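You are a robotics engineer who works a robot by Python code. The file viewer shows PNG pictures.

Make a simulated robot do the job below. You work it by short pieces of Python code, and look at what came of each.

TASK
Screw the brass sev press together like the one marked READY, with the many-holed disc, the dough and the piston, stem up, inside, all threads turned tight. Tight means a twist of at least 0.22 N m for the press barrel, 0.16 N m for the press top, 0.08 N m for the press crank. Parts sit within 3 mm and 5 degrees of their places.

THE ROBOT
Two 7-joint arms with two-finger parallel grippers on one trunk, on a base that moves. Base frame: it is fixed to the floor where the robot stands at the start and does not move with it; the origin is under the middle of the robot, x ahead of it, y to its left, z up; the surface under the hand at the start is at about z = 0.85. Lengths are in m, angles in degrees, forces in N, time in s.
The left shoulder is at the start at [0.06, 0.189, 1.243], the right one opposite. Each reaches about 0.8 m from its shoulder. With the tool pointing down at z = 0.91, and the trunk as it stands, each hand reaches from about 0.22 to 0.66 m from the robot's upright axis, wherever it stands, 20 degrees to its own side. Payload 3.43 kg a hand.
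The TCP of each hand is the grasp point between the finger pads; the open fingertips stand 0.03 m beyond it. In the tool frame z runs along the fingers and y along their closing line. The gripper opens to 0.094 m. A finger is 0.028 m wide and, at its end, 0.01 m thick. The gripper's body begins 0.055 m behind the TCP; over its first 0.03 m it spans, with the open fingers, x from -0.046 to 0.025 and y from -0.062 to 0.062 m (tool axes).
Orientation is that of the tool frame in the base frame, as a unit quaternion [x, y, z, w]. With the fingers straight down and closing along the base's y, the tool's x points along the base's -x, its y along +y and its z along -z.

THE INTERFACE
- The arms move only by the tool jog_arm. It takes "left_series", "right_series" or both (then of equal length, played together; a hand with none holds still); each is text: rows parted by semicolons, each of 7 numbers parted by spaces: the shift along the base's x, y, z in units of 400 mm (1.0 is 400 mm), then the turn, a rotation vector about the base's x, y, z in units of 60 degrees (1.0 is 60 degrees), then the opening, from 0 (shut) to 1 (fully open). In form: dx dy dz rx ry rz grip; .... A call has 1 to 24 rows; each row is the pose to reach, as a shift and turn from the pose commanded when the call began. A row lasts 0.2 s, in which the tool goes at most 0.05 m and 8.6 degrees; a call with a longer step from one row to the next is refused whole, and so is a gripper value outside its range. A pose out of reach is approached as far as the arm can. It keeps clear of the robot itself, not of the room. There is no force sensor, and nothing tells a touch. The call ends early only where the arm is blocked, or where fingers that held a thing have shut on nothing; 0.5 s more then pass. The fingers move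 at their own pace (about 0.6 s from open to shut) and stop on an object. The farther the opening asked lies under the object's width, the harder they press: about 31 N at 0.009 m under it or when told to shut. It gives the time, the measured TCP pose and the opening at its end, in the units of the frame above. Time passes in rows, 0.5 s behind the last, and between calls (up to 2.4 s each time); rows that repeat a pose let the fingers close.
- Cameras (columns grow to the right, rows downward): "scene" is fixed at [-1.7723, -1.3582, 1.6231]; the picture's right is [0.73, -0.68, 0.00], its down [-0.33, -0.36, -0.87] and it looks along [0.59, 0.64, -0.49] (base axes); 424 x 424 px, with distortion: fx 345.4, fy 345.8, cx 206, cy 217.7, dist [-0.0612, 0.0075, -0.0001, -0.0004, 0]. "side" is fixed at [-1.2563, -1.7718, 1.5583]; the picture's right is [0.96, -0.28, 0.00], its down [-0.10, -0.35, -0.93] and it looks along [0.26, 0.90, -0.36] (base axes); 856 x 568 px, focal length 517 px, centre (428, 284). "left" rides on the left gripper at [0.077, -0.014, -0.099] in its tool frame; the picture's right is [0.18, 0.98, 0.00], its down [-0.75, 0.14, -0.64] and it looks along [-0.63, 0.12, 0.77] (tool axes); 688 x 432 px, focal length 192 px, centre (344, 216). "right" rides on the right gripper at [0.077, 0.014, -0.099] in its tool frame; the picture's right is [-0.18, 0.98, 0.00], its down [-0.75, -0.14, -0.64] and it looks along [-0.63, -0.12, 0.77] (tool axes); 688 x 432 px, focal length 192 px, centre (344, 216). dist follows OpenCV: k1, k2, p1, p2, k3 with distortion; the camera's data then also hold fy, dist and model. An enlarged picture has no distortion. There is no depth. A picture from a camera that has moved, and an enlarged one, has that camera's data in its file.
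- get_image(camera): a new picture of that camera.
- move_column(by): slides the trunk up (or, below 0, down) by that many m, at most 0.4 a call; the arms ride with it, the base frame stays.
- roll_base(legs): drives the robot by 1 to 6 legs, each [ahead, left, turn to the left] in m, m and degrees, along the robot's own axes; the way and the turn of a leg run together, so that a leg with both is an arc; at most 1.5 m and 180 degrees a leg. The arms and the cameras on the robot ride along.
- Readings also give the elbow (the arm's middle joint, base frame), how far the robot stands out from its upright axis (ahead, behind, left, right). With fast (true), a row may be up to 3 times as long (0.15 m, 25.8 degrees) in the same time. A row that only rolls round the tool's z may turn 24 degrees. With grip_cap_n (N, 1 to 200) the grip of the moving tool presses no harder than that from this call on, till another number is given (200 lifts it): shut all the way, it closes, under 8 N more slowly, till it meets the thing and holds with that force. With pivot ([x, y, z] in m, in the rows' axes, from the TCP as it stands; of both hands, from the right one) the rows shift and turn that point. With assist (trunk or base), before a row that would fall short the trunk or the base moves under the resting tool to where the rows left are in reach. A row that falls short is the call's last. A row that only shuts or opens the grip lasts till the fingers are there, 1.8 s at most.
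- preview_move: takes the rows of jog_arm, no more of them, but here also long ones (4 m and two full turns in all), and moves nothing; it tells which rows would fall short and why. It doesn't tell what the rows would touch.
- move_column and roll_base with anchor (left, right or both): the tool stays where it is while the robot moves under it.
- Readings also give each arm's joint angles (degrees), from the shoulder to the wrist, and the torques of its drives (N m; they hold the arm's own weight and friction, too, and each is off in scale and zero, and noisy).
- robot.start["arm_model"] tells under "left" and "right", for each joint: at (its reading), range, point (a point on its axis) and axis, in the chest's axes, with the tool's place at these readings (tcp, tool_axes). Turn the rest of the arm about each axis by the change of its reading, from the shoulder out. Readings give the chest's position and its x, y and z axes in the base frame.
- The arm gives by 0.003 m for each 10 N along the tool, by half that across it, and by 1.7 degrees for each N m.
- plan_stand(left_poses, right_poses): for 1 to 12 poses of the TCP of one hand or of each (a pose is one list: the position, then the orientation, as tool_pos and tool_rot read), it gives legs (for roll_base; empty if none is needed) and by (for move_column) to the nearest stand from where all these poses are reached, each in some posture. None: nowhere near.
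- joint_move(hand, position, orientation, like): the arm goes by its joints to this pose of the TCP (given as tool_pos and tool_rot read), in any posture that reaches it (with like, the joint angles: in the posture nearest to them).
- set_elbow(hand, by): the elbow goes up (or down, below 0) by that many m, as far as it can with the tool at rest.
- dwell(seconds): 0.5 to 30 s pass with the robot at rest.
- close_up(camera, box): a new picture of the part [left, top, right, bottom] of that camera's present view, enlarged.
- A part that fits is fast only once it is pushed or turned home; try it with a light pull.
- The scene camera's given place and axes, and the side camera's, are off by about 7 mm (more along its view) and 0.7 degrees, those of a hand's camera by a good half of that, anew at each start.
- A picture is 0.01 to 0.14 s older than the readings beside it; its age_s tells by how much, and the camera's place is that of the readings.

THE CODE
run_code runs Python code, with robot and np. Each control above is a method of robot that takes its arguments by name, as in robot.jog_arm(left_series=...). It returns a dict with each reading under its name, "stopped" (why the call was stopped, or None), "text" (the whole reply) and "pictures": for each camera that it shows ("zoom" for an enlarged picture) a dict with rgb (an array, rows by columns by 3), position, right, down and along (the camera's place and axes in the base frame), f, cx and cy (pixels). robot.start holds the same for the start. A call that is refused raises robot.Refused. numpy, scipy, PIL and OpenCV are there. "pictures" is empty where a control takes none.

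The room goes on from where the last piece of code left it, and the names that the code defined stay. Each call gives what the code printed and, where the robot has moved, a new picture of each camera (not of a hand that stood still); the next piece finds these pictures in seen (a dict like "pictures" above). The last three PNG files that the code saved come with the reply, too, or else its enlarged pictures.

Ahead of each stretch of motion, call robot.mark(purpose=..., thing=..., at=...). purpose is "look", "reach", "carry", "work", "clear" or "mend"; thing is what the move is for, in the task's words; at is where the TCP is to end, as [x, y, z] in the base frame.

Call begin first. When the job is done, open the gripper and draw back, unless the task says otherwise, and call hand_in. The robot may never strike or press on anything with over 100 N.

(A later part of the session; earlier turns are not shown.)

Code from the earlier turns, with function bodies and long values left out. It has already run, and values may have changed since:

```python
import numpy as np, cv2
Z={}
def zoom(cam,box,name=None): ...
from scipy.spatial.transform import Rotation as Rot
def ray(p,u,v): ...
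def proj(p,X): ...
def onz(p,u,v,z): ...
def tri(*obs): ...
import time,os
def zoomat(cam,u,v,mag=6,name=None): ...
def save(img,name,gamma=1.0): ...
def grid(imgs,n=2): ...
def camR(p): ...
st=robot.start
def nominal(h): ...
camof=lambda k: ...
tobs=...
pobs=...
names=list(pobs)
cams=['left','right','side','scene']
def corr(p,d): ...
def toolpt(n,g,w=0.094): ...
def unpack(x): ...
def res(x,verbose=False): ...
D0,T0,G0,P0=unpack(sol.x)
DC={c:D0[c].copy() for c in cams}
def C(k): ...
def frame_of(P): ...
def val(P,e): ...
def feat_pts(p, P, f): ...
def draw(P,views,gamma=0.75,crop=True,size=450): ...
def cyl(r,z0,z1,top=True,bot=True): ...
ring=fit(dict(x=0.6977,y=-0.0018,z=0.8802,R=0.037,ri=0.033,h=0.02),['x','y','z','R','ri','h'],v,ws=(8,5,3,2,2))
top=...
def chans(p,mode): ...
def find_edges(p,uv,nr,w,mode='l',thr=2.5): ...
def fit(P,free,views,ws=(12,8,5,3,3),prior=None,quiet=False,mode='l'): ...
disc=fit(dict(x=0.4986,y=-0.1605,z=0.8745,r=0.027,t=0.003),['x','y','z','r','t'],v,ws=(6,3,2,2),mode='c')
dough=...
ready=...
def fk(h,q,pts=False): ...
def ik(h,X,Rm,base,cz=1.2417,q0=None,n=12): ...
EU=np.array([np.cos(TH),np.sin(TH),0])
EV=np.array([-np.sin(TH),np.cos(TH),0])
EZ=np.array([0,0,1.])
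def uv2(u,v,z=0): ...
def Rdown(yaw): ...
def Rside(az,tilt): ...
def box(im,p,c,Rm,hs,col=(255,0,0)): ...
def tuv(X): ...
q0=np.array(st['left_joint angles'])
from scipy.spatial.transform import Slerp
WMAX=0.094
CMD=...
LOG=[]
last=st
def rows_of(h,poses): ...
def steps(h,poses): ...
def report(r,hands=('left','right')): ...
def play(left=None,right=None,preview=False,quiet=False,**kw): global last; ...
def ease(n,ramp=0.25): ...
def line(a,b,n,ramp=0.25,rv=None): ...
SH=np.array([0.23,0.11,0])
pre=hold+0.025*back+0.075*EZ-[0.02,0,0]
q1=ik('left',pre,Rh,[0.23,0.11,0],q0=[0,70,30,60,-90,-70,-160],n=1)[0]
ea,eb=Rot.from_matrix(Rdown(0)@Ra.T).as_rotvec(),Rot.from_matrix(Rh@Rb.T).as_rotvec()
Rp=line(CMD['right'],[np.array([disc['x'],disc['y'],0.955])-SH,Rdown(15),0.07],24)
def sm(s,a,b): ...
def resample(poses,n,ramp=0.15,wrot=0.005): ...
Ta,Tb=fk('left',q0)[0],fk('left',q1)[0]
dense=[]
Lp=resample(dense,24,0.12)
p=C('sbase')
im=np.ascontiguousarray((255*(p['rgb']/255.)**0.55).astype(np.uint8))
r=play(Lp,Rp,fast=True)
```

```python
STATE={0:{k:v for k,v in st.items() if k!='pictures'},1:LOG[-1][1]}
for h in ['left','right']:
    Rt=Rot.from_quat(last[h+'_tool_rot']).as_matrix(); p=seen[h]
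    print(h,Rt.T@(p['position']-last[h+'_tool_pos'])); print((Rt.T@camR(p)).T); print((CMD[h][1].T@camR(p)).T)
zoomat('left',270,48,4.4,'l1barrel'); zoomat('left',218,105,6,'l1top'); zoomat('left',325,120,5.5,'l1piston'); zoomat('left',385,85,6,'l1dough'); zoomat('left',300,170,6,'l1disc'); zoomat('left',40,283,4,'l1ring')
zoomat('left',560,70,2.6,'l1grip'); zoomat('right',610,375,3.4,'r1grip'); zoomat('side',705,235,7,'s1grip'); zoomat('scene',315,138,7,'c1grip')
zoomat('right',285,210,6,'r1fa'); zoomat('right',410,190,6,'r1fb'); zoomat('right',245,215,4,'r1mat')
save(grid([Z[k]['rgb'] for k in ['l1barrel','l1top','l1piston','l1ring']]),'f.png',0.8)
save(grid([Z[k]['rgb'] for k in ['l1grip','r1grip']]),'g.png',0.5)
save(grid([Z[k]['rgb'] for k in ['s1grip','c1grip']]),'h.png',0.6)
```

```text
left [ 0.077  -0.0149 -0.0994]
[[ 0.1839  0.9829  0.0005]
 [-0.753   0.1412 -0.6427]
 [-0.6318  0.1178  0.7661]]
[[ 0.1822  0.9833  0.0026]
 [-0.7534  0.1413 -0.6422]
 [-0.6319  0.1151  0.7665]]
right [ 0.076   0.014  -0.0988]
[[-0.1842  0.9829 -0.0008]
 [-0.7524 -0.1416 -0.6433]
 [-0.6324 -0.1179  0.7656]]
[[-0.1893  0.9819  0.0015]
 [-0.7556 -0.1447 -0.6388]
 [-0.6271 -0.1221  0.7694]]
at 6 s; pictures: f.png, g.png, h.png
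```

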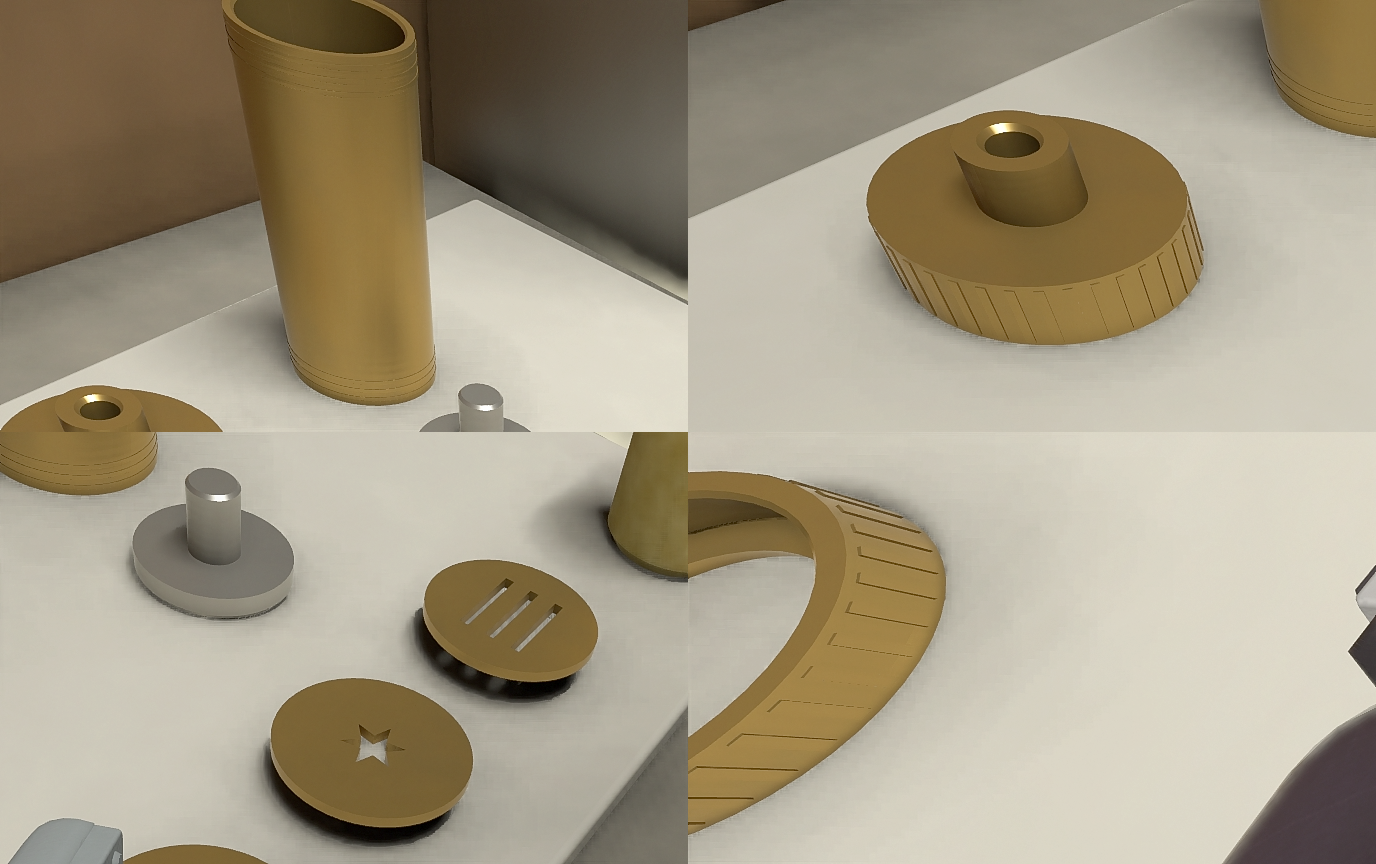

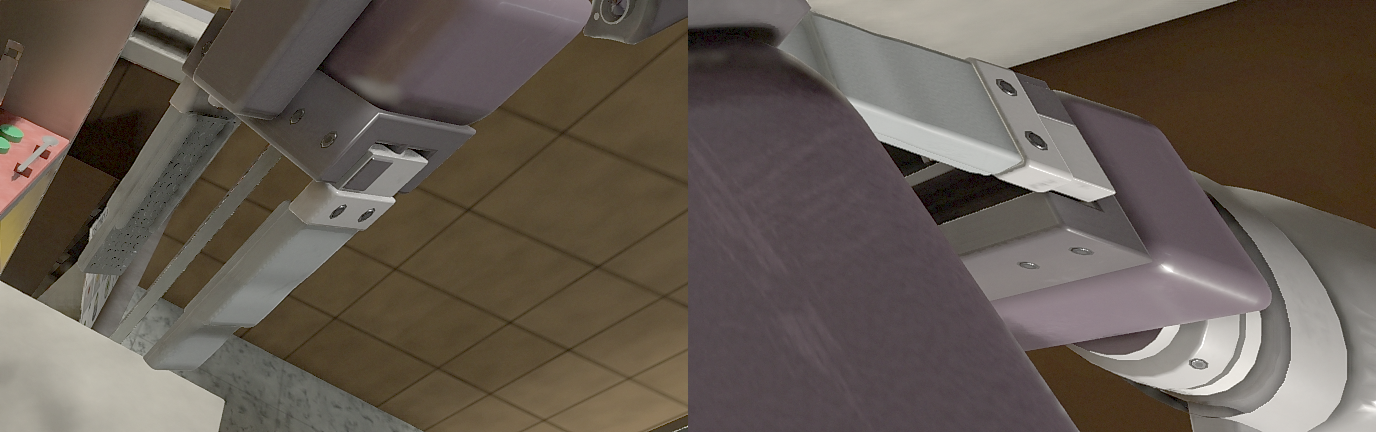

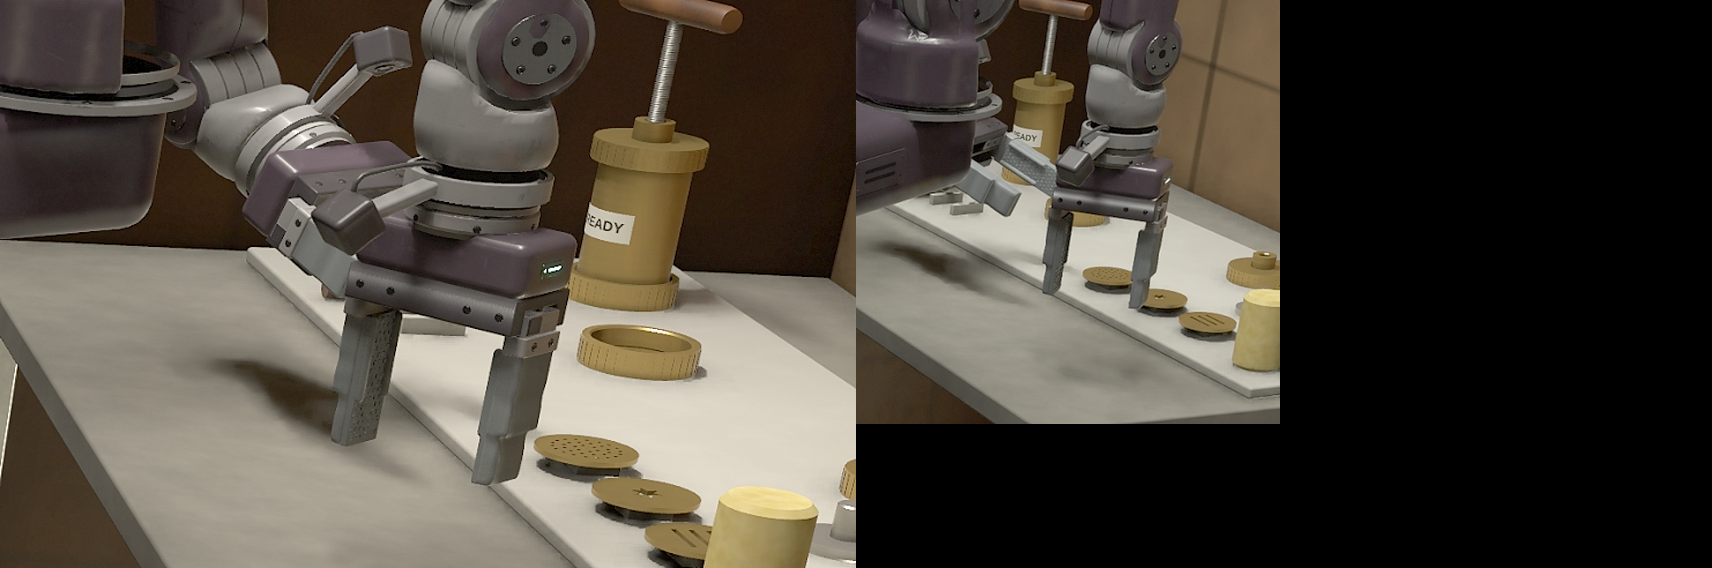

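```python
robot.mark(purpose='reach',thing='many-holed disc',at=[round(disc['x'],4),round(disc['y'],4),0.955])
r=robot.roll_base(legs=[[0.23,0.11,0]]); last=r
for h in CMD: CMD[h][0]=CMD[h][0]+SH
LOG.append(({h:list(CMD[h]) for h in CMD},{k:v for k,v in r.items() if k!='pictures'})); STATE[2]=LOG[-1][1]
report(r); print(r['text'])
```

```text
t 8.2 stopped: None chest z 1.2385
  left [0.6852 0.0448 0.9634] err mm [ 4.2  0.4 -1.4] deg [-0.08 -0.07  0.04] w 0.0849 
    q [-8.7, 59.9, 27.3, 80.5, -84.7, -68.4, -167.2] tq [0.58, -11.38, -10.05, -1.09, 0.41, -1.65, -0.11]
  right [ 0.5025 -0.1594  0.9558] err mm [2.7 1.2 0.8] deg [-0.14  0.21  0.06] w 0.071 
    q [21.1, 6.0, 59.7, 111.9, -2.1, 2.5, -34.1] tq [0.96, -7.57, -6.81, -1.66, 0.1, -0.03, -0.06]
time: 8.2
left_tool_pos: [0.6852, 0.0448, 0.9634]
left_tool_rot: [0.584, -0.574, 0.41, 0.402]
left_width: 0.0849
left_joint angles: [-8.7, 59.9, 27.3, 80.5, -84.7, -68.4, -167.2]
left_joint torques: [0.58, -11.38, -10.05, -1.09, 0.41, -1.65, -0.11]
left_elbow: [0.5886, 0.2506, 1.2929]
right_tool_pos: [0.5025, -0.1594, 0.9558]
right_tool_rot: [-0.131, 0.991, -0.001, -0.002]
right_width: 0.071
right_joint angles: [21.1, 6.0, 59.7, 111.9, -2.1, 2.5, -34.1]
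right_joint torques: [0.96, -7.57, -6.81, -1.66, 0.1, -0.03, -0.06]
right_elbow: [0.4581, -0.1443, 1.4291]
trunk travel left (down, up): [-0.811, 0.179]
robot x, y, heading: [0.2312, 0.1075, -0.1]
stands out: [0.509, 0.257, 0.264, 0.322]
chest position: [0.2353, 0.1087, 1.2385]
chest axes: [[1.0, -0.0015, -0.0026], [0.0015, 1.0, 0.0002], [0.0026, -0.0002, 1.0]]
at 8 s; pictures: scene, right, left, side
```

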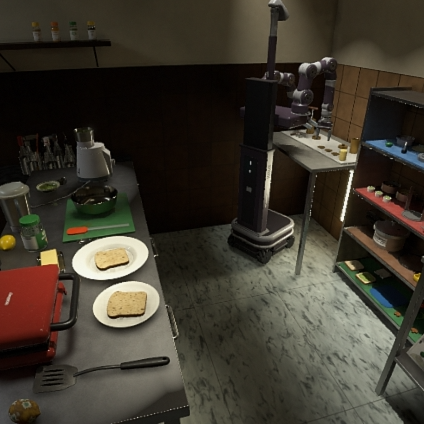

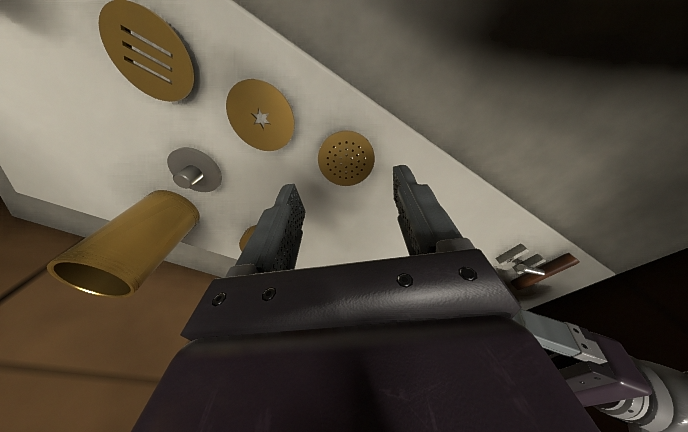

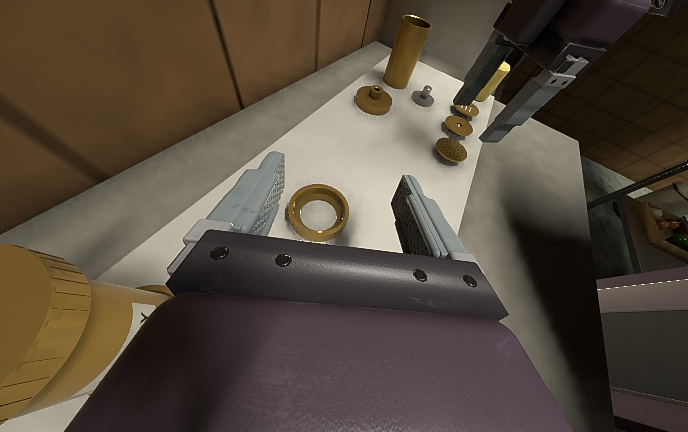

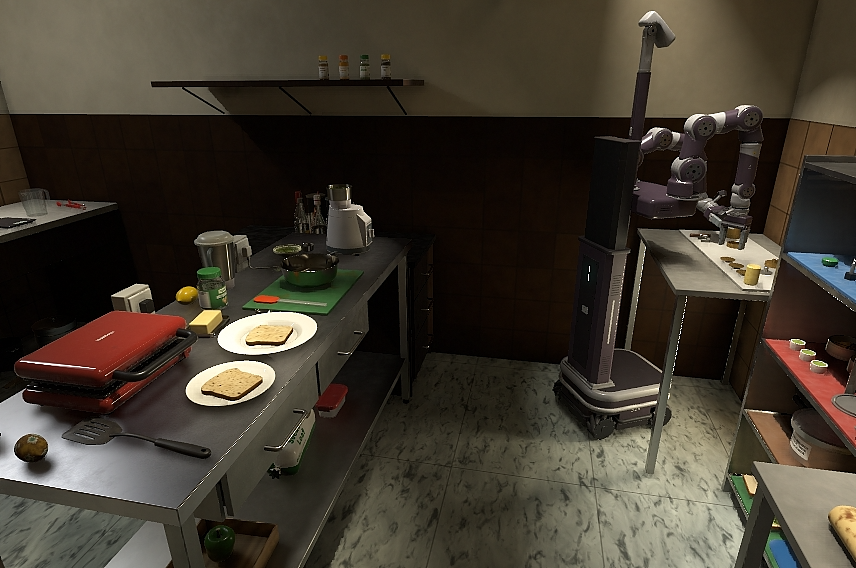

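```python
zoomat('left',318,212,6,'l2ring'); zoomat('left',400,95,6,'l2top'); zoomat('left',455,135,5.5,'l2discs'); zoomat('left',405,50,5,'l2barrel'); zoomat('left',490,110,5,'l2fing')
zoomat('right',346,157,6,'r2disc'); zoomat('right',260,115,5.3,'r2star'); zoomat('right',190,180,5.5,'r2piston'); zoomat('right',125,243,3.7,'r2barrel'); zoomat('right',555,270,5,'r2crank'); zoomat('right',93,270,6,'r2rim')
zoomat('side',730,235,7,'s2grip'); zoomat('scene',325,135,7,'c2grip')
save(grid([Z[k]['rgb'] for k in ['l2ring','l2top','l2discs','l2barrel','r2disc','r2star']]),'f.png',0.8)
save(grid([Z[k]['rgb'] for k in ['r2piston','r2rim','r2crank','l2fing','r1fa','r1fb']]),'g.png',0.6)
save(grid([Z[k]['rgb'] for k in ['s2grip','c2grip']]),'h.png',0.6)
```

```text
at 8 s; pictures: f.png, g.png, h.png
```

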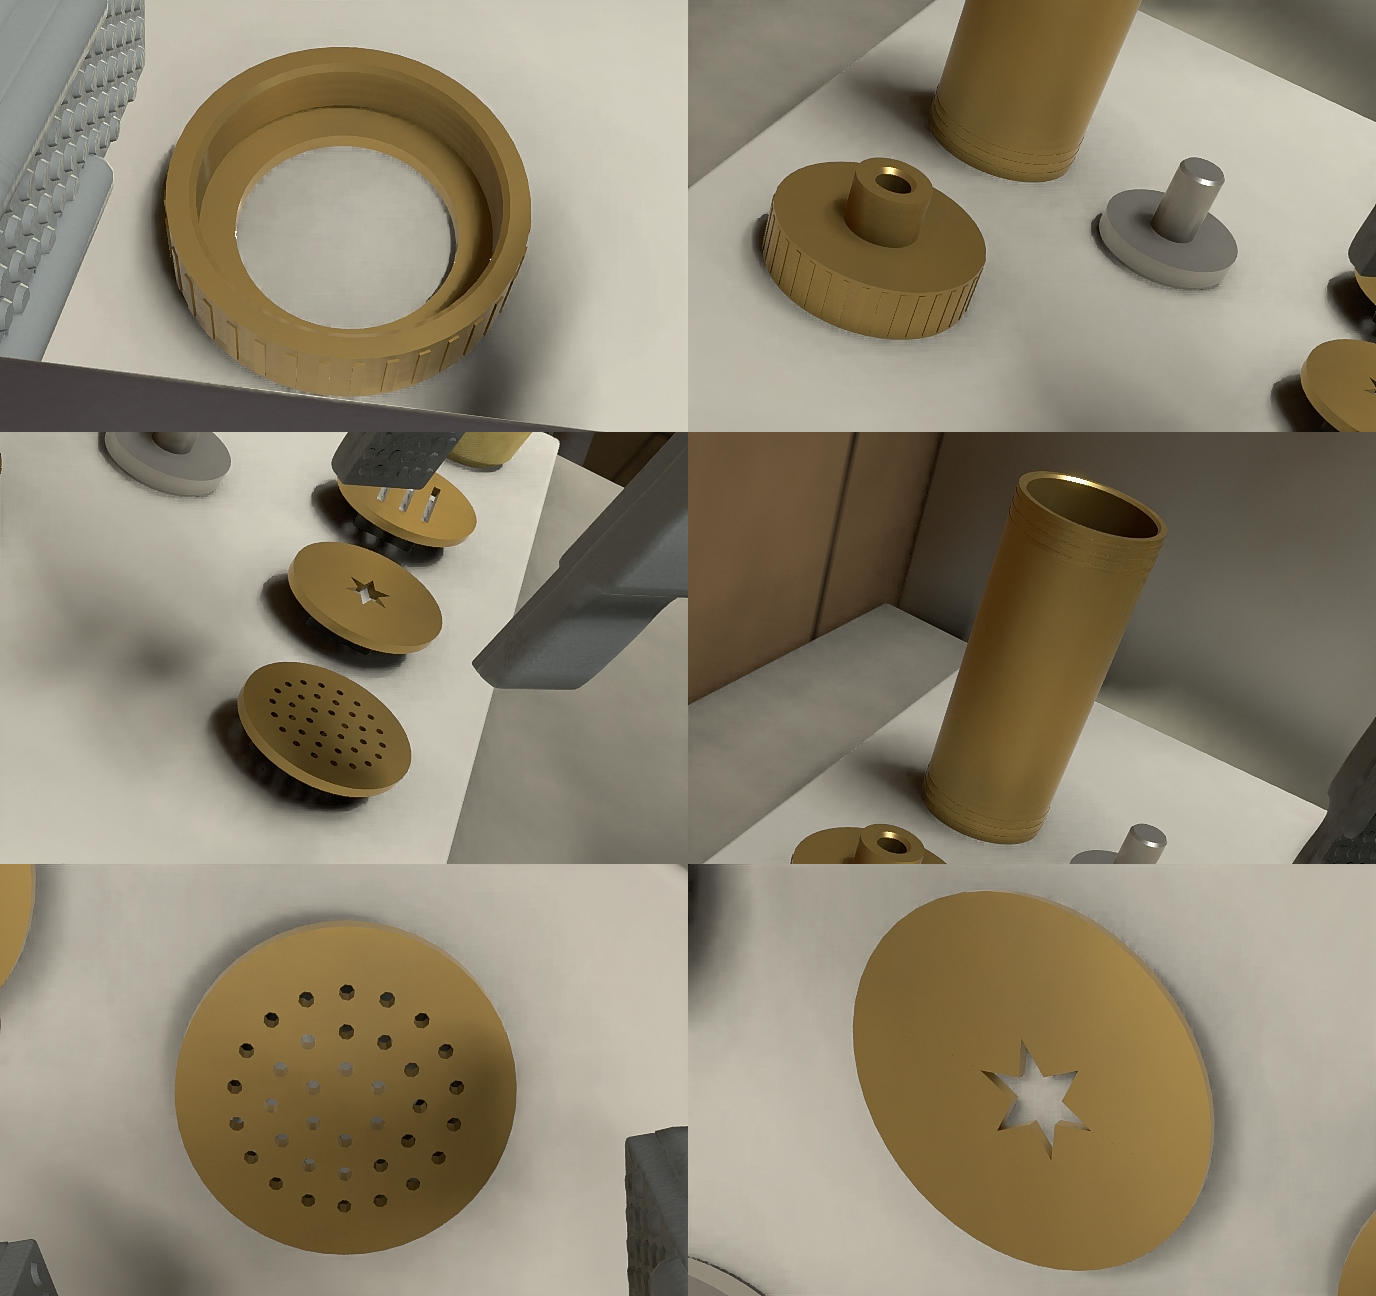

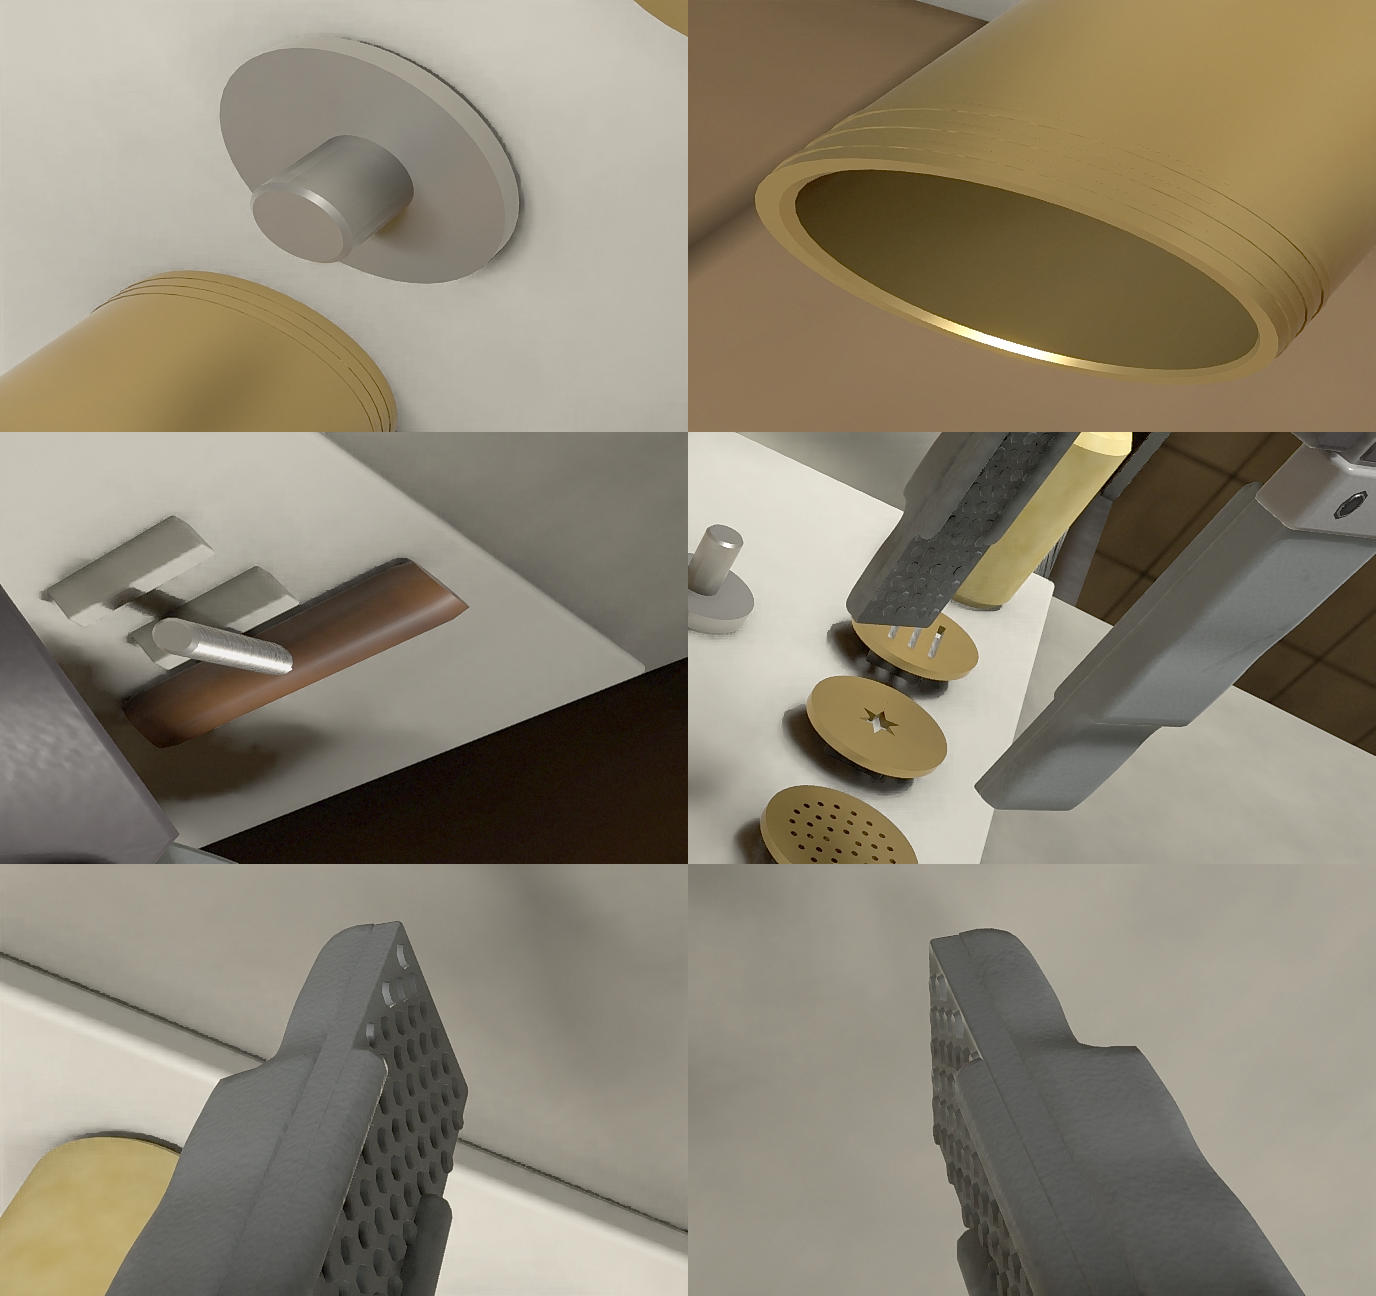

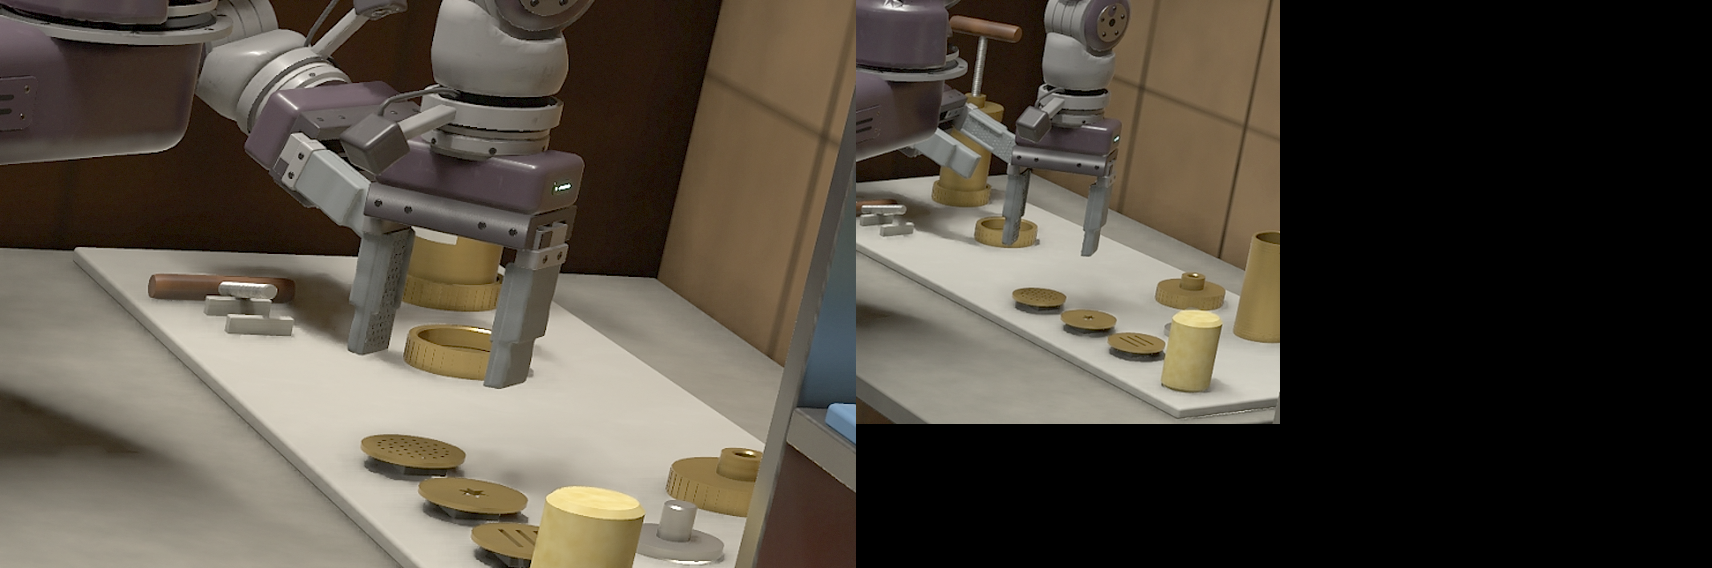

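```python
from scipy.sparse import lil_matrix
VS={k:0 for k in Z}
for k in Z:
    if len(k)>2 and k[1] in '12': VS[k]=int(k[1])
def nominal(h):
    s=1 if h=='right' else -1
    r=np.array([-0.1843*s,0.9829,0]); r/=np.linalg.norm(r); a=np.array([-0.6320,-0.1185*s,0.766]); a-=r*(a@r); a/=np.linalg.norm(a)
    return np.array([0.077,0.0144*s,-0.099]),np.stack([r,np.cross(a,r),a],1)
NOM={h:nominal(h) for h in('left','right')}
def rv2m(v): return cv2.Rodrigues(np.asarray(v,float))[0]
B={('cam',c):DC[c].copy() for c in cams}; B['g']=G0.copy()
for n in names: B[('pt',n)]=P0[n].copy()
OBJ={}
def addobj(n,P): OBJ[n]=list(P); B[('obj',n)]=np.array(list(P.values()),float)
def obj(n,B_=None): return dict(zip(OBJ[n],map(float,(B_ or B)[('obj',n)])))
RD={}
def addstate(s):
    B[('com',s)]=np.zeros(3)
    for h in('left','right'):
        B[('tool',s,h)]=np.zeros(6); RD[s,h]=(np.array(STATE[s][h+'_tool_pos']),Rot.from_quat(STATE[s][h+'_tool_rot']).as_matrix())
for s in STATE: addstate(s)
def toolpose(s,h,B_=None):
    d=(B_ or B)[('tool',s,h)]; return RD[s,h][0]+d[:3],rv2m(d[3:])@RD[s,h][1]
def mount(h,B_=None):
    d=(B_ or B)[('cam',h)]; t,Rm=NOM[h]; return t+Rm@d[:3],Rm@rv2m(d[3:])
def setcam(p,pos,Rm):
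    q=dict(p); q['position']=pos; q['right'],q['down'],q['along']=Rm.T; return q
def V(k,B_=None):
    c=camof(k); B_=B_ or B
    if c in('side','scene'): return corr(Z[k],B_[('cam',c)])
    tp,Rt=toolpose(VS[k],c,B_); t,Rm=mount(c,B_); return setcam(Z[k],tp+Rt@t,Rt@Rm)
def vdeps(k):
    c=camof(k); return [('cam',c)]+([('tool',VS[k],c)] if c in('left','right') else [])
TERMS=[]; EDGES=[]
def toolpt(n,g,w=0.094):
    sg={'+':1,'-':-1}
    if n[0]=='t': return np.array([sg[n[1]]*g[0],sg[n[2]]*(w/2+g[5]),0.03+g[6]])
    return np.array([g[1]*(1 if n[0].islower() else -1),sg[n[1]]*(g[2] if n[0] in 'aA' else g[3]),g[4]])
def add_t(k,h,n,u,v):
    def f(B_):
        tp,Rt=toolpose(VS[k],h,B_); return (proj(V(k,B_),tp+Rt@toolpt(n,B_['g'],STATE[VS[k]][h+'_width']))[0]-[u,v])/(2 if n[0]=='t' else 0.7)
    TERMS.append((list(set(vdeps(k)+[('tool',VS[k],h),'g'])),f,(k,n)))
def add_p(n,k,u,v):
    TERMS.append((vdeps(k)+[('pt',n)],lambda B_:(proj(V(k,B_),B_[('pt',n)])[0]-[u,v])/(3 if n[:3] in('mat','tab','rin','dou') else 1.2),(k,n)))
def add_prior(deps,f,name='prior'): TERMS.append((deps,f,name))
for o in tobs+[('r1fa','right','t+-',400,57),('r1fa','right','t--',468,224),('r1fb','right','t++',242,74),('r1fb','right','t-+',245,262),
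 ('s1grip','right','a+',359,283),('s1grip','right','b+',391,291),('s1grip','right','b-',467,310),('s1grip','right','a-',499,317),('s1grip','right','t++',345,445),('s1grip','right','t-+',374,437),
 ('s1grip','left','a+',317,183),('s1grip','left','b+',343,179),('s2grip','left','a+',314,124),('s2grip','left','b+',337,121),('s2grip','left','a-',413,112),
 ('s2grip','right','a+',378,202),('s2grip','right','b+',408,209),('s2grip','right','b-',482,225),('s2grip','right','a-',513,232),('s2grip','right','t++',361,353),('s2grip','right','t-+',387,347),
 ('l1grip','right','A+',329,140),('l1grip','right','B+',297,116),('l2fing','right','t--',173,189),('l2fing','right','t+-',243,195),('l2fing','right','t-+',287,354)]: add_t(*o)
for n in names:
    for o in pobs[n]: add_p(n,*o)
for o in [('star','r2star',349,236),('star','l1piston',373,312),('star','l2discs',369,160),('holed','r2disc',346,241),('holed','l2discs',327,292),('tip','r2crank',172,206),('matB','r2crank',645,235),('matA','l2discs',559,5),('matC','l1barrel',474,200),('tabC','l2barrel',201,171)]: add_p(*o)
for c in cams:
    sg=np.repeat((0.004,0.007) if c in('left','right') else (0.009,0.012),3); add_prior([('cam',c)],lambda B_,c=c,sg=sg:B_[('cam',c)]/sg)
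def state_priors(s):
    add_prior([('com',s)],lambda B_:B_[('com',s)]/[0.002,0.002,0.0003])
    for h in('left','right'):
        add_prior([('com',s),('tool',s,h)],lambda B_,h=h:np.concatenate([(B_[('tool',s,h)][:3]-B_[('com',s)])/0.0009,B_[('tool',s,h)][3:]/[0.002,0.002,0.003]]))
for s in STATE: state_priors(s)
add_prior(['g'],lambda B_:np.array([(B_['g'][0]-0.0135)/0.001,B_['g'][5]/0.001,B_['g'][6]/0.0004]))
add_prior([('pt',n) for n in('tabA','tabB','tabC','tabD')],lambda B_:np.array([(B_[('pt','tabD')][2]-B_[('pt',k)][2])/0.0005 for k in('tabA','tabB','tabC')]))
addobj('disc',disc); addobj('star',dict(disc,x=0.4682,y=-0.2358)); addobj('ring',{k:ring[k] for k in 'x y z R h'.split()}); addobj('top',top)
addobj('dough',{k:dough[k] for k in 'x y z r rt c'.split()}); addobj('barrel',dict(x=0.5852,y=-0.3672,z=0.8612,r=0.028,h=0.1005)); addobj('piston',dict(x=0.5269,y=-0.317,z=0.8684,r=0.0243,rs=0.008,h=0.02)); addobj('ready',ready)
FE={'disc':[('c','r',0,95,265,'c'),('c','r','-t',-80,80,'c')],
'ring':[('c','R',0,100,260,'c'),('c','R','-h',-60,60,'c'),('c','R',0,-70,70,'l')],
'top':[('c','R',0,100,260,'c'),('c','R','-h',-60,60,'c'),('c','R',0,-70,70,'l'),('c','rb','hb',-80,80,'l'),('c','rh','hb',-180,175,'l')],
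'dough':[('s','r',-0.064,-0.006,1,'c'),('s','r',-0.064,-0.006,-1,'c'),('c','r','-c',-80,80,'l'),('c','rt',0,-80,80,'l')],
'barrel':[('s','r',0.012,0.088,1,'c'),('s','r',0.012,0.088,-1,'c'),('c','r',0,-60,60,'c'),('c','r','h',100,260,'c')],
'piston':[('c','r',0,-140,140,'l'),('s','rs',0.002,'h-0.002',1,'l'),('s','rs',0.002,'h-0.002',-1,'l'),('c','rs-0.001','h',120,240,'l')],
'ready':[('c','R',0,-60,60,'c'),('c','R','h1',-80,80,'l'),('s','r',0.025,0.09,1,'c'),('s','r',0.025,0.09,-1,'c'),('c','R','h2',-80,80,'l'),('c','R','h3',-130,130,'l'),('c','rb','h4',-130,130,'l'),('s','rs','h4+0.005','h4+0.05',1,'l'),('s','rs','h4+0.005','h4+0.05',-1,'l')]}
FE['star']=FE['disc']
for n,ks in {'disc':'rb lb sb l1disc l2discs r2disc','star':'la sb l1piston l2discs r2star','ring':'rc sb ca l1ring l2ring','top':'lc sd cb l1top l2top','dough':'ra sd l1dough','barrel':'rf lc cb l1barrel l2barrel r2barrel','piston':'la sd l1piston l2top r2piston','ready':'sc ca rc re'}.items():
    for k in ks.split(): EDGES.append((n,k))
def solve(ws=(),iters=3,show=True):
    global COV,IDX
    for w in (ws or [None]):
        T=list(TERMS)
        if w:
            for n,k in EDGES:
                chans(Z[k],'c');chans(Z[k],'l'); p=V(k); P=obj(n); E=[(f,)+find_edges(p,*feat_pts(p,P,f),w,f[5]) for f in FE[n]]
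                def fn(B_,n=n,k=k,E=E):
                    p=V(k,B_); P=obj(n,B_); r=[]
                    for f,e,ok in E:
                        uv,nr=feat_pts(p,P,f); r.append(((uv-e)*nr).sum(1)[ok])
                    return np.concatenate(r)/max(1.2,w/3)
                T.append((vdeps(k)+[('obj',n)],fn,('edge',n,k)))
        IDX={}; N=0
        for key in B: IDX[key]=N; N+=len(B[key])
        for it in range(iters):
            H=np.eye(N)/0.05**2; g=np.zeros(N)
            for deps,f,name in T:
                r=f(B); cols=[]; J=[]
                for d in deps:
                    for i in range(len(B[d])):
                        B[d][i]+=1e-6; J.append((f(B)-r)/1e-6); B[d][i]-=1e-6; cols.append(IDX[d]+i)
                J=np.array(J).T; wt=np.ones(len(r)) if name=='prior' else 1/(1+(r/(0.8 if name[0]=='edge' else (3 if w else 30)))**2)
                H[np.ix_(cols,cols)]+=J.T@(J*wt[:,None]); g[cols]+=J.T@(r*wt)
            dx=-np.linalg.solve(H,g)
            for key in B: B[key]+=dx[IDX[key]:IDX[key]+len(B[key])]
    COV=np.linalg.inv(H); sd=np.sqrt(np.diag(COV))
    if show:
        for deps,f,name in T:
            r=f(B)
            if name!='prior' and len(r) and np.median(abs(r))>(0.6 if name[0]=='edge' else 1.5): print('big',name,np.median(abs(r)).round(1))
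        for key in B:
            if key[0] in('cam','tool','obj','g'): print(key,OBJ[key[1]] if key[0]=='obj' else '',(B[key]*1000).round(1),'sd',(sd[IDX[key]:IDX[key]+len(B[key])]*1000).round(1))
t=time.time(); solve(show=False); solve((12,8,5,3,2),2); print(time.time()-t)
```

```text
big ('s1grip', 'b+') 1.8
big ('s2grip', 'a+') 4.5
big ('s2grip', 'b+') 2.8
big ('lb', 'holed') 2.3
big ('edge', 'ring', 'l2ring') 0.8
('cam', 'left')  [ 0.9  2.9  2.7 -9.   1.1 -1.6] sd [0.1 0.3 0.4 1.1 0.9 0.6]
('cam', 'right')  [-1.4 -2.2  1.9  8.8  1.7  0.6] sd [0.1 0.3 0.4 1.2 0.9 0.6]
('cam', 'side')  [-3.5  2.1  4.6  1.  -3.7  5.2] sd [2.9 1.5 3.4 0.5 1.  0.6]
('cam', 'scene')  [3.7 2.  4.2 9.2 2.9 2.1] sd [4.1 2.9 4.1 0.8 1.3 1.3]
g  [ 13.6  24.   39.5  21.6 -64.3   0.8  -0.3] sd [0.1 0.2 0.1 0.1 0.4 0.1 0.4]
('tool', 0, 'left')  [ 0.9  0.8 -0.4  1.4 -1.4  0.3] sd [1.2 1.3 0.5 0.8 1.1 1.3]
('tool', 0, 'right')  [-1.3  0.5  0.5  0.3 -0.  -0.4] sd [1.2 1.2 0.5 0.7 1.2 1.2]
('tool', 1, 'left')  [ 1.5 -0.1  0.3  1.  -0.3  1. ] sd [1.2 1.2 0.5 1.1 1.  1.1]
('tool', 1, 'right')  [ 1.6 -0.3  1.1  0.7  0.1 -0.8] sd [1.2 1.3 0.5 1.8 1.9 2.6]
('tool', 2, 'left')  [-2.2 -0.  -1.1 -1.6 -1.4  2.9] sd [1.3 1.3 0.5 1.1 1.  1.1]
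('tool', 2, 'right')  [-0.7 -1.3 -0.2  1.7  2.5  1.2] sd [1.2 1.2 0.4 0.8 1.2 1.3]
('obj', 'disc') ['x', 'y', 'z', 'r', 't'] [ 499.6 -159.8  874.7   27.5    3.1] sd [1.2 1.2 0.5 0.  0.1]
('obj', 'star') ['x', 'y', 'z', 'r', 't'] [ 468.  -235.   874.7   27.5    3.1] sd [1.2 1.2 0.5 0.1 0.1]
('obj', 'ring') ['x', 'y', 'z', 'R', 'h'] [700.9   0.2 879.5  34.   17.9] sd [1.3 1.3 0.6 0.1 0.1]
('obj', 'top') ['x', 'y', 'z', 'R', 'rb', 'rh', 'hb', 'h'] [ 634.8 -259.6  877.1   33.9   10.8    5.4   12.1   14.9] sd [1.2 1.2 0.5 0.1 0.1 0.  0.  0.1]
('obj', 'dough') ['x', 'y', 'z', 'r', 'rt', 'c'] [ 377.9 -389.5  931.8   22.5   19.     4.1] sd [1.2 1.2 0.5 0.  0.1 0.1]
('obj', 'barrel') ['x', 'y', 'z', 'r', 'h'] [ 584.2 -366.5  861.8   27.8  100.1] sd [1.2 1.2 0.6 0.1 0.2]
('obj', 'piston') ['x', 'y', 'z', 'r', 'rs', 'h'] [ 526.7 -316.2  868.7   24.3    8.    20. ] sd [1.2 1.2 0.5 0.  0.  0.1]
('obj', 'ready') ['x', 'y', 'z', 'R', 'r', 'h1', 'h2', 'h3', 'h4', 'rb', 'rs'] [818.  131.8 861.2  34.2  28.   19.1  97.5 112.5 125.6  12.1   4.7] sd [1.5 1.5 0.6 0.1 0.1 0.1 0.2 0.2 0.2 0.1 0.1]
4.361907482147217
at 8 s; pictures: none, as the robot has not moved
```

```python
def setobj(n,**kw):
    for k,v in kw.items(): B[('obj',n)][OBJ[n].index(k)]=v
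setobj('top',rb=0.012,rh=0.0064,hb=0.013); setobj('ready',h1=0.018,z=0.8617)
TERMS[:]=[t for t in TERMS if t[2] not in[('lb','holed')]]
solve((2,2,2),2)
ims=[]
for n,k in [('ring','l2ring'),('ring','l1ring'),('top','l1top'),('disc','r2disc'),('barrel','l2barrel'),('piston','r2piston')]: ims+=draw(obj(n),[(V(k),FE[n])])
save(grid(ims,3),'f.png')
P=dict(obj('ring'),rc=0.030,ri=0.0285,c=0.0015,d=0.015,rh=0.022); v=[(V('l2ring'),[('c','rc',0,-180,175),('c','ri','-c',80,280),('c','ri','-d',120,240),('c','rh','-d',130,230),('c','rh','-h',130,230),('c','rh','-d',-30,30)])]
P=fit(P,['rc','ri','c','d','rh'],v,ws=(4,3,2)); ims=draw(P,v,size=680)
P=dict(obj('barrel'),rc=0.0265,ri=0.025,c=0.0015); v=[(V('r2rim'),[('c','r','h',100,260),('c','r','h',-70,70),('c','rc','h',-60,60),('c','ri','h-c',90,270)])]
P=fit(P,['x','y','r','rc','ri','c'],v,ws=(6,4,3,2)); ims+=draw(P,v,size=680); save(grid(ims),'g.png')
for h in CMD:
    tp,Rt=toolpose(2,h); print(h,tp,(tp-CMD[h][0])*1000,np.degrees(Rot.from_matrix(Rt@CMD[h][1].T).as_rotvec()))
    tp,Rt=toolpose(1,h); print(' 1',tp,(tp-CMD[h][0]+SH)*1000,np.degrees(Rot.from_matrix(Rt@CMD[h][1].T).as_rotvec()))
```

```text
big ('s1grip', 'b+') 1.9
big ('s2grip', 'a+') 5.6
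big ('s2grip', 'b+') 3.9
big ('edge', 'ring', 'l2ring') 0.8
('cam', 'left')  [ 0.9  2.8  2.7 -9.4  1.2 -1.6] sd [0.1 0.3 0.4 1.1 0.9 0.6]
('cam', 'right')  [-1.4 -2.2  1.9  8.6  1.8  0.6] sd [0.1 0.3 0.4 1.2 0.9 0.6]
('cam', 'side')  [-2.4  3.1  5.4  1.3 -3.9  4.9] sd [2.9 1.4 3.4 0.5 1.  0.6]
('cam', 'scene')  [ 1.8 -0.   3.2  8.9  3.1  3.9] sd [4.  2.9 4.1 0.8 1.3 1.3]
g  [ 13.5  24.   39.5  21.6 -64.2   0.8  -0.3] sd [0.1 0.2 0.1 0.1 0.4 0.1 0.4]
('tool', 0, 'left')  [ 0.6  0.7 -0.4  1.4 -1.4  0.5] sd [1.2 1.3 0.5 0.8 1.1 1.3]
('tool', 0, 'right')  [-1.3  0.4  0.3  0.5 -0.  -0.2] sd [1.2 1.2 0.5 0.7 1.2 1.2]
('tool', 1, 'left')  [ 1.4 -0.2  0.2  0.7 -0.6  1.1] sd [1.2 1.2 0.5 1.1 1.  1.1]
('tool', 1, 'right')  [ 1.5 -0.4  1.   0.7  0.1 -0.6] sd [1.2 1.3 0.5 1.8 1.9 2.6]
('tool', 2, 'left')  [-1.7  0.2 -0.8 -1.1 -0.7  2.1] sd [1.3 1.3 0.5 1.1 1.  1.1]
('tool', 2, 'right')  [-0.8 -1.4 -0.2  1.7  2.5  1.3] sd [1.2 1.2 0.4 0.8 1.2 1.3]
('obj', 'disc') ['x', 'y', 'z', 'r', 't'] [ 499.6 -159.8  874.7   27.5    3.1] sd [1.2 1.2 0.5 0.  0.1]
('obj', 'star') ['x', 'y', 'z', 'r', 't'] [ 468.  -235.   874.7   27.4    3.1] sd [1.2 1.2 0.5 0.  0.1]
('obj', 'ring') ['x', 'y', 'z', 'R', 'h'] [700.6   0.1 879.6  34.   17.9] sd [1.3 1.3 0.6 0.1 0.1]
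('obj', 'top') ['x', 'y', 'z', 'R', 'rb', 'rh', 'hb', 'h'] [ 634.9 -260.1  876.7   33.9   12.     6.8   13.1   14.9] sd [1.2 1.2 0.5 0.1 0.1 0.  0.  0.1]
('obj', 'dough') ['x', 'y', 'z', 'r', 'rt', 'c'] [ 377.9 -389.4  931.7   22.5   19.     4. ] sd [1.2 1.2 0.5 0.  0.1 0.1]
('obj', 'barrel') ['x', 'y', 'z', 'r', 'h'] [ 584.2 -366.5  861.7   27.8  100.1] sd [1.2 1.2 0.6 0.1 0.2]
('obj', 'piston') ['x', 'y', 'z', 'r', 'rs', 'h'] [ 526.6 -316.2  868.7   24.3    8.    20. ] sd [1.2 1.2 0.5 0.  0.  0.1]
('obj', 'ready') ['x', 'y', 'z', 'R', 'r', 'h1', 'h2', 'h3', 'h4', 'rb', 'rs'] [816.  130.3 862.1  34.1  27.9  18.1  97.2 112.3 125.3  12.1   4.7] sd [1.5 1.5 0.6 0.1 0.1 0.1 0.2 0.2 0.2 0.1 0.1]
rc=0.0296(0.1) ri=0.0284(0.1) c=0.0010(0.3) d=0.0137(0.2) rh=0.0219(0.1) n 106 med 0.73
x=0.5841(0.0) y=-0.3663(0.0) r=0.0280(0.0) rc=0.0257(0.1) ri=0.0249(0.1) c=0.0008(0.0) n 122 med 0.04
left [0.6835 0.045  0.9626] [ 2.5252  0.6426 -2.2124] [-0.1419 -0.1061  0.1558]
 1 [ 0.4496 -0.0635  0.9641] [-1.3496  2.1382 -0.7261] [ 0.032  -0.1664  0.147 ]
right [ 0.5017 -0.1608  0.9556] [ 1.9108 -0.1753  0.5873] [-0.0452  0.356   0.1354]
 1 [ 0.2674 -0.2699  0.9556] [-2.3366  0.6963  0.579 ] [-0.1182  0.3313 -0.3317]
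at 8 s; pictures: f.png, g.png
```

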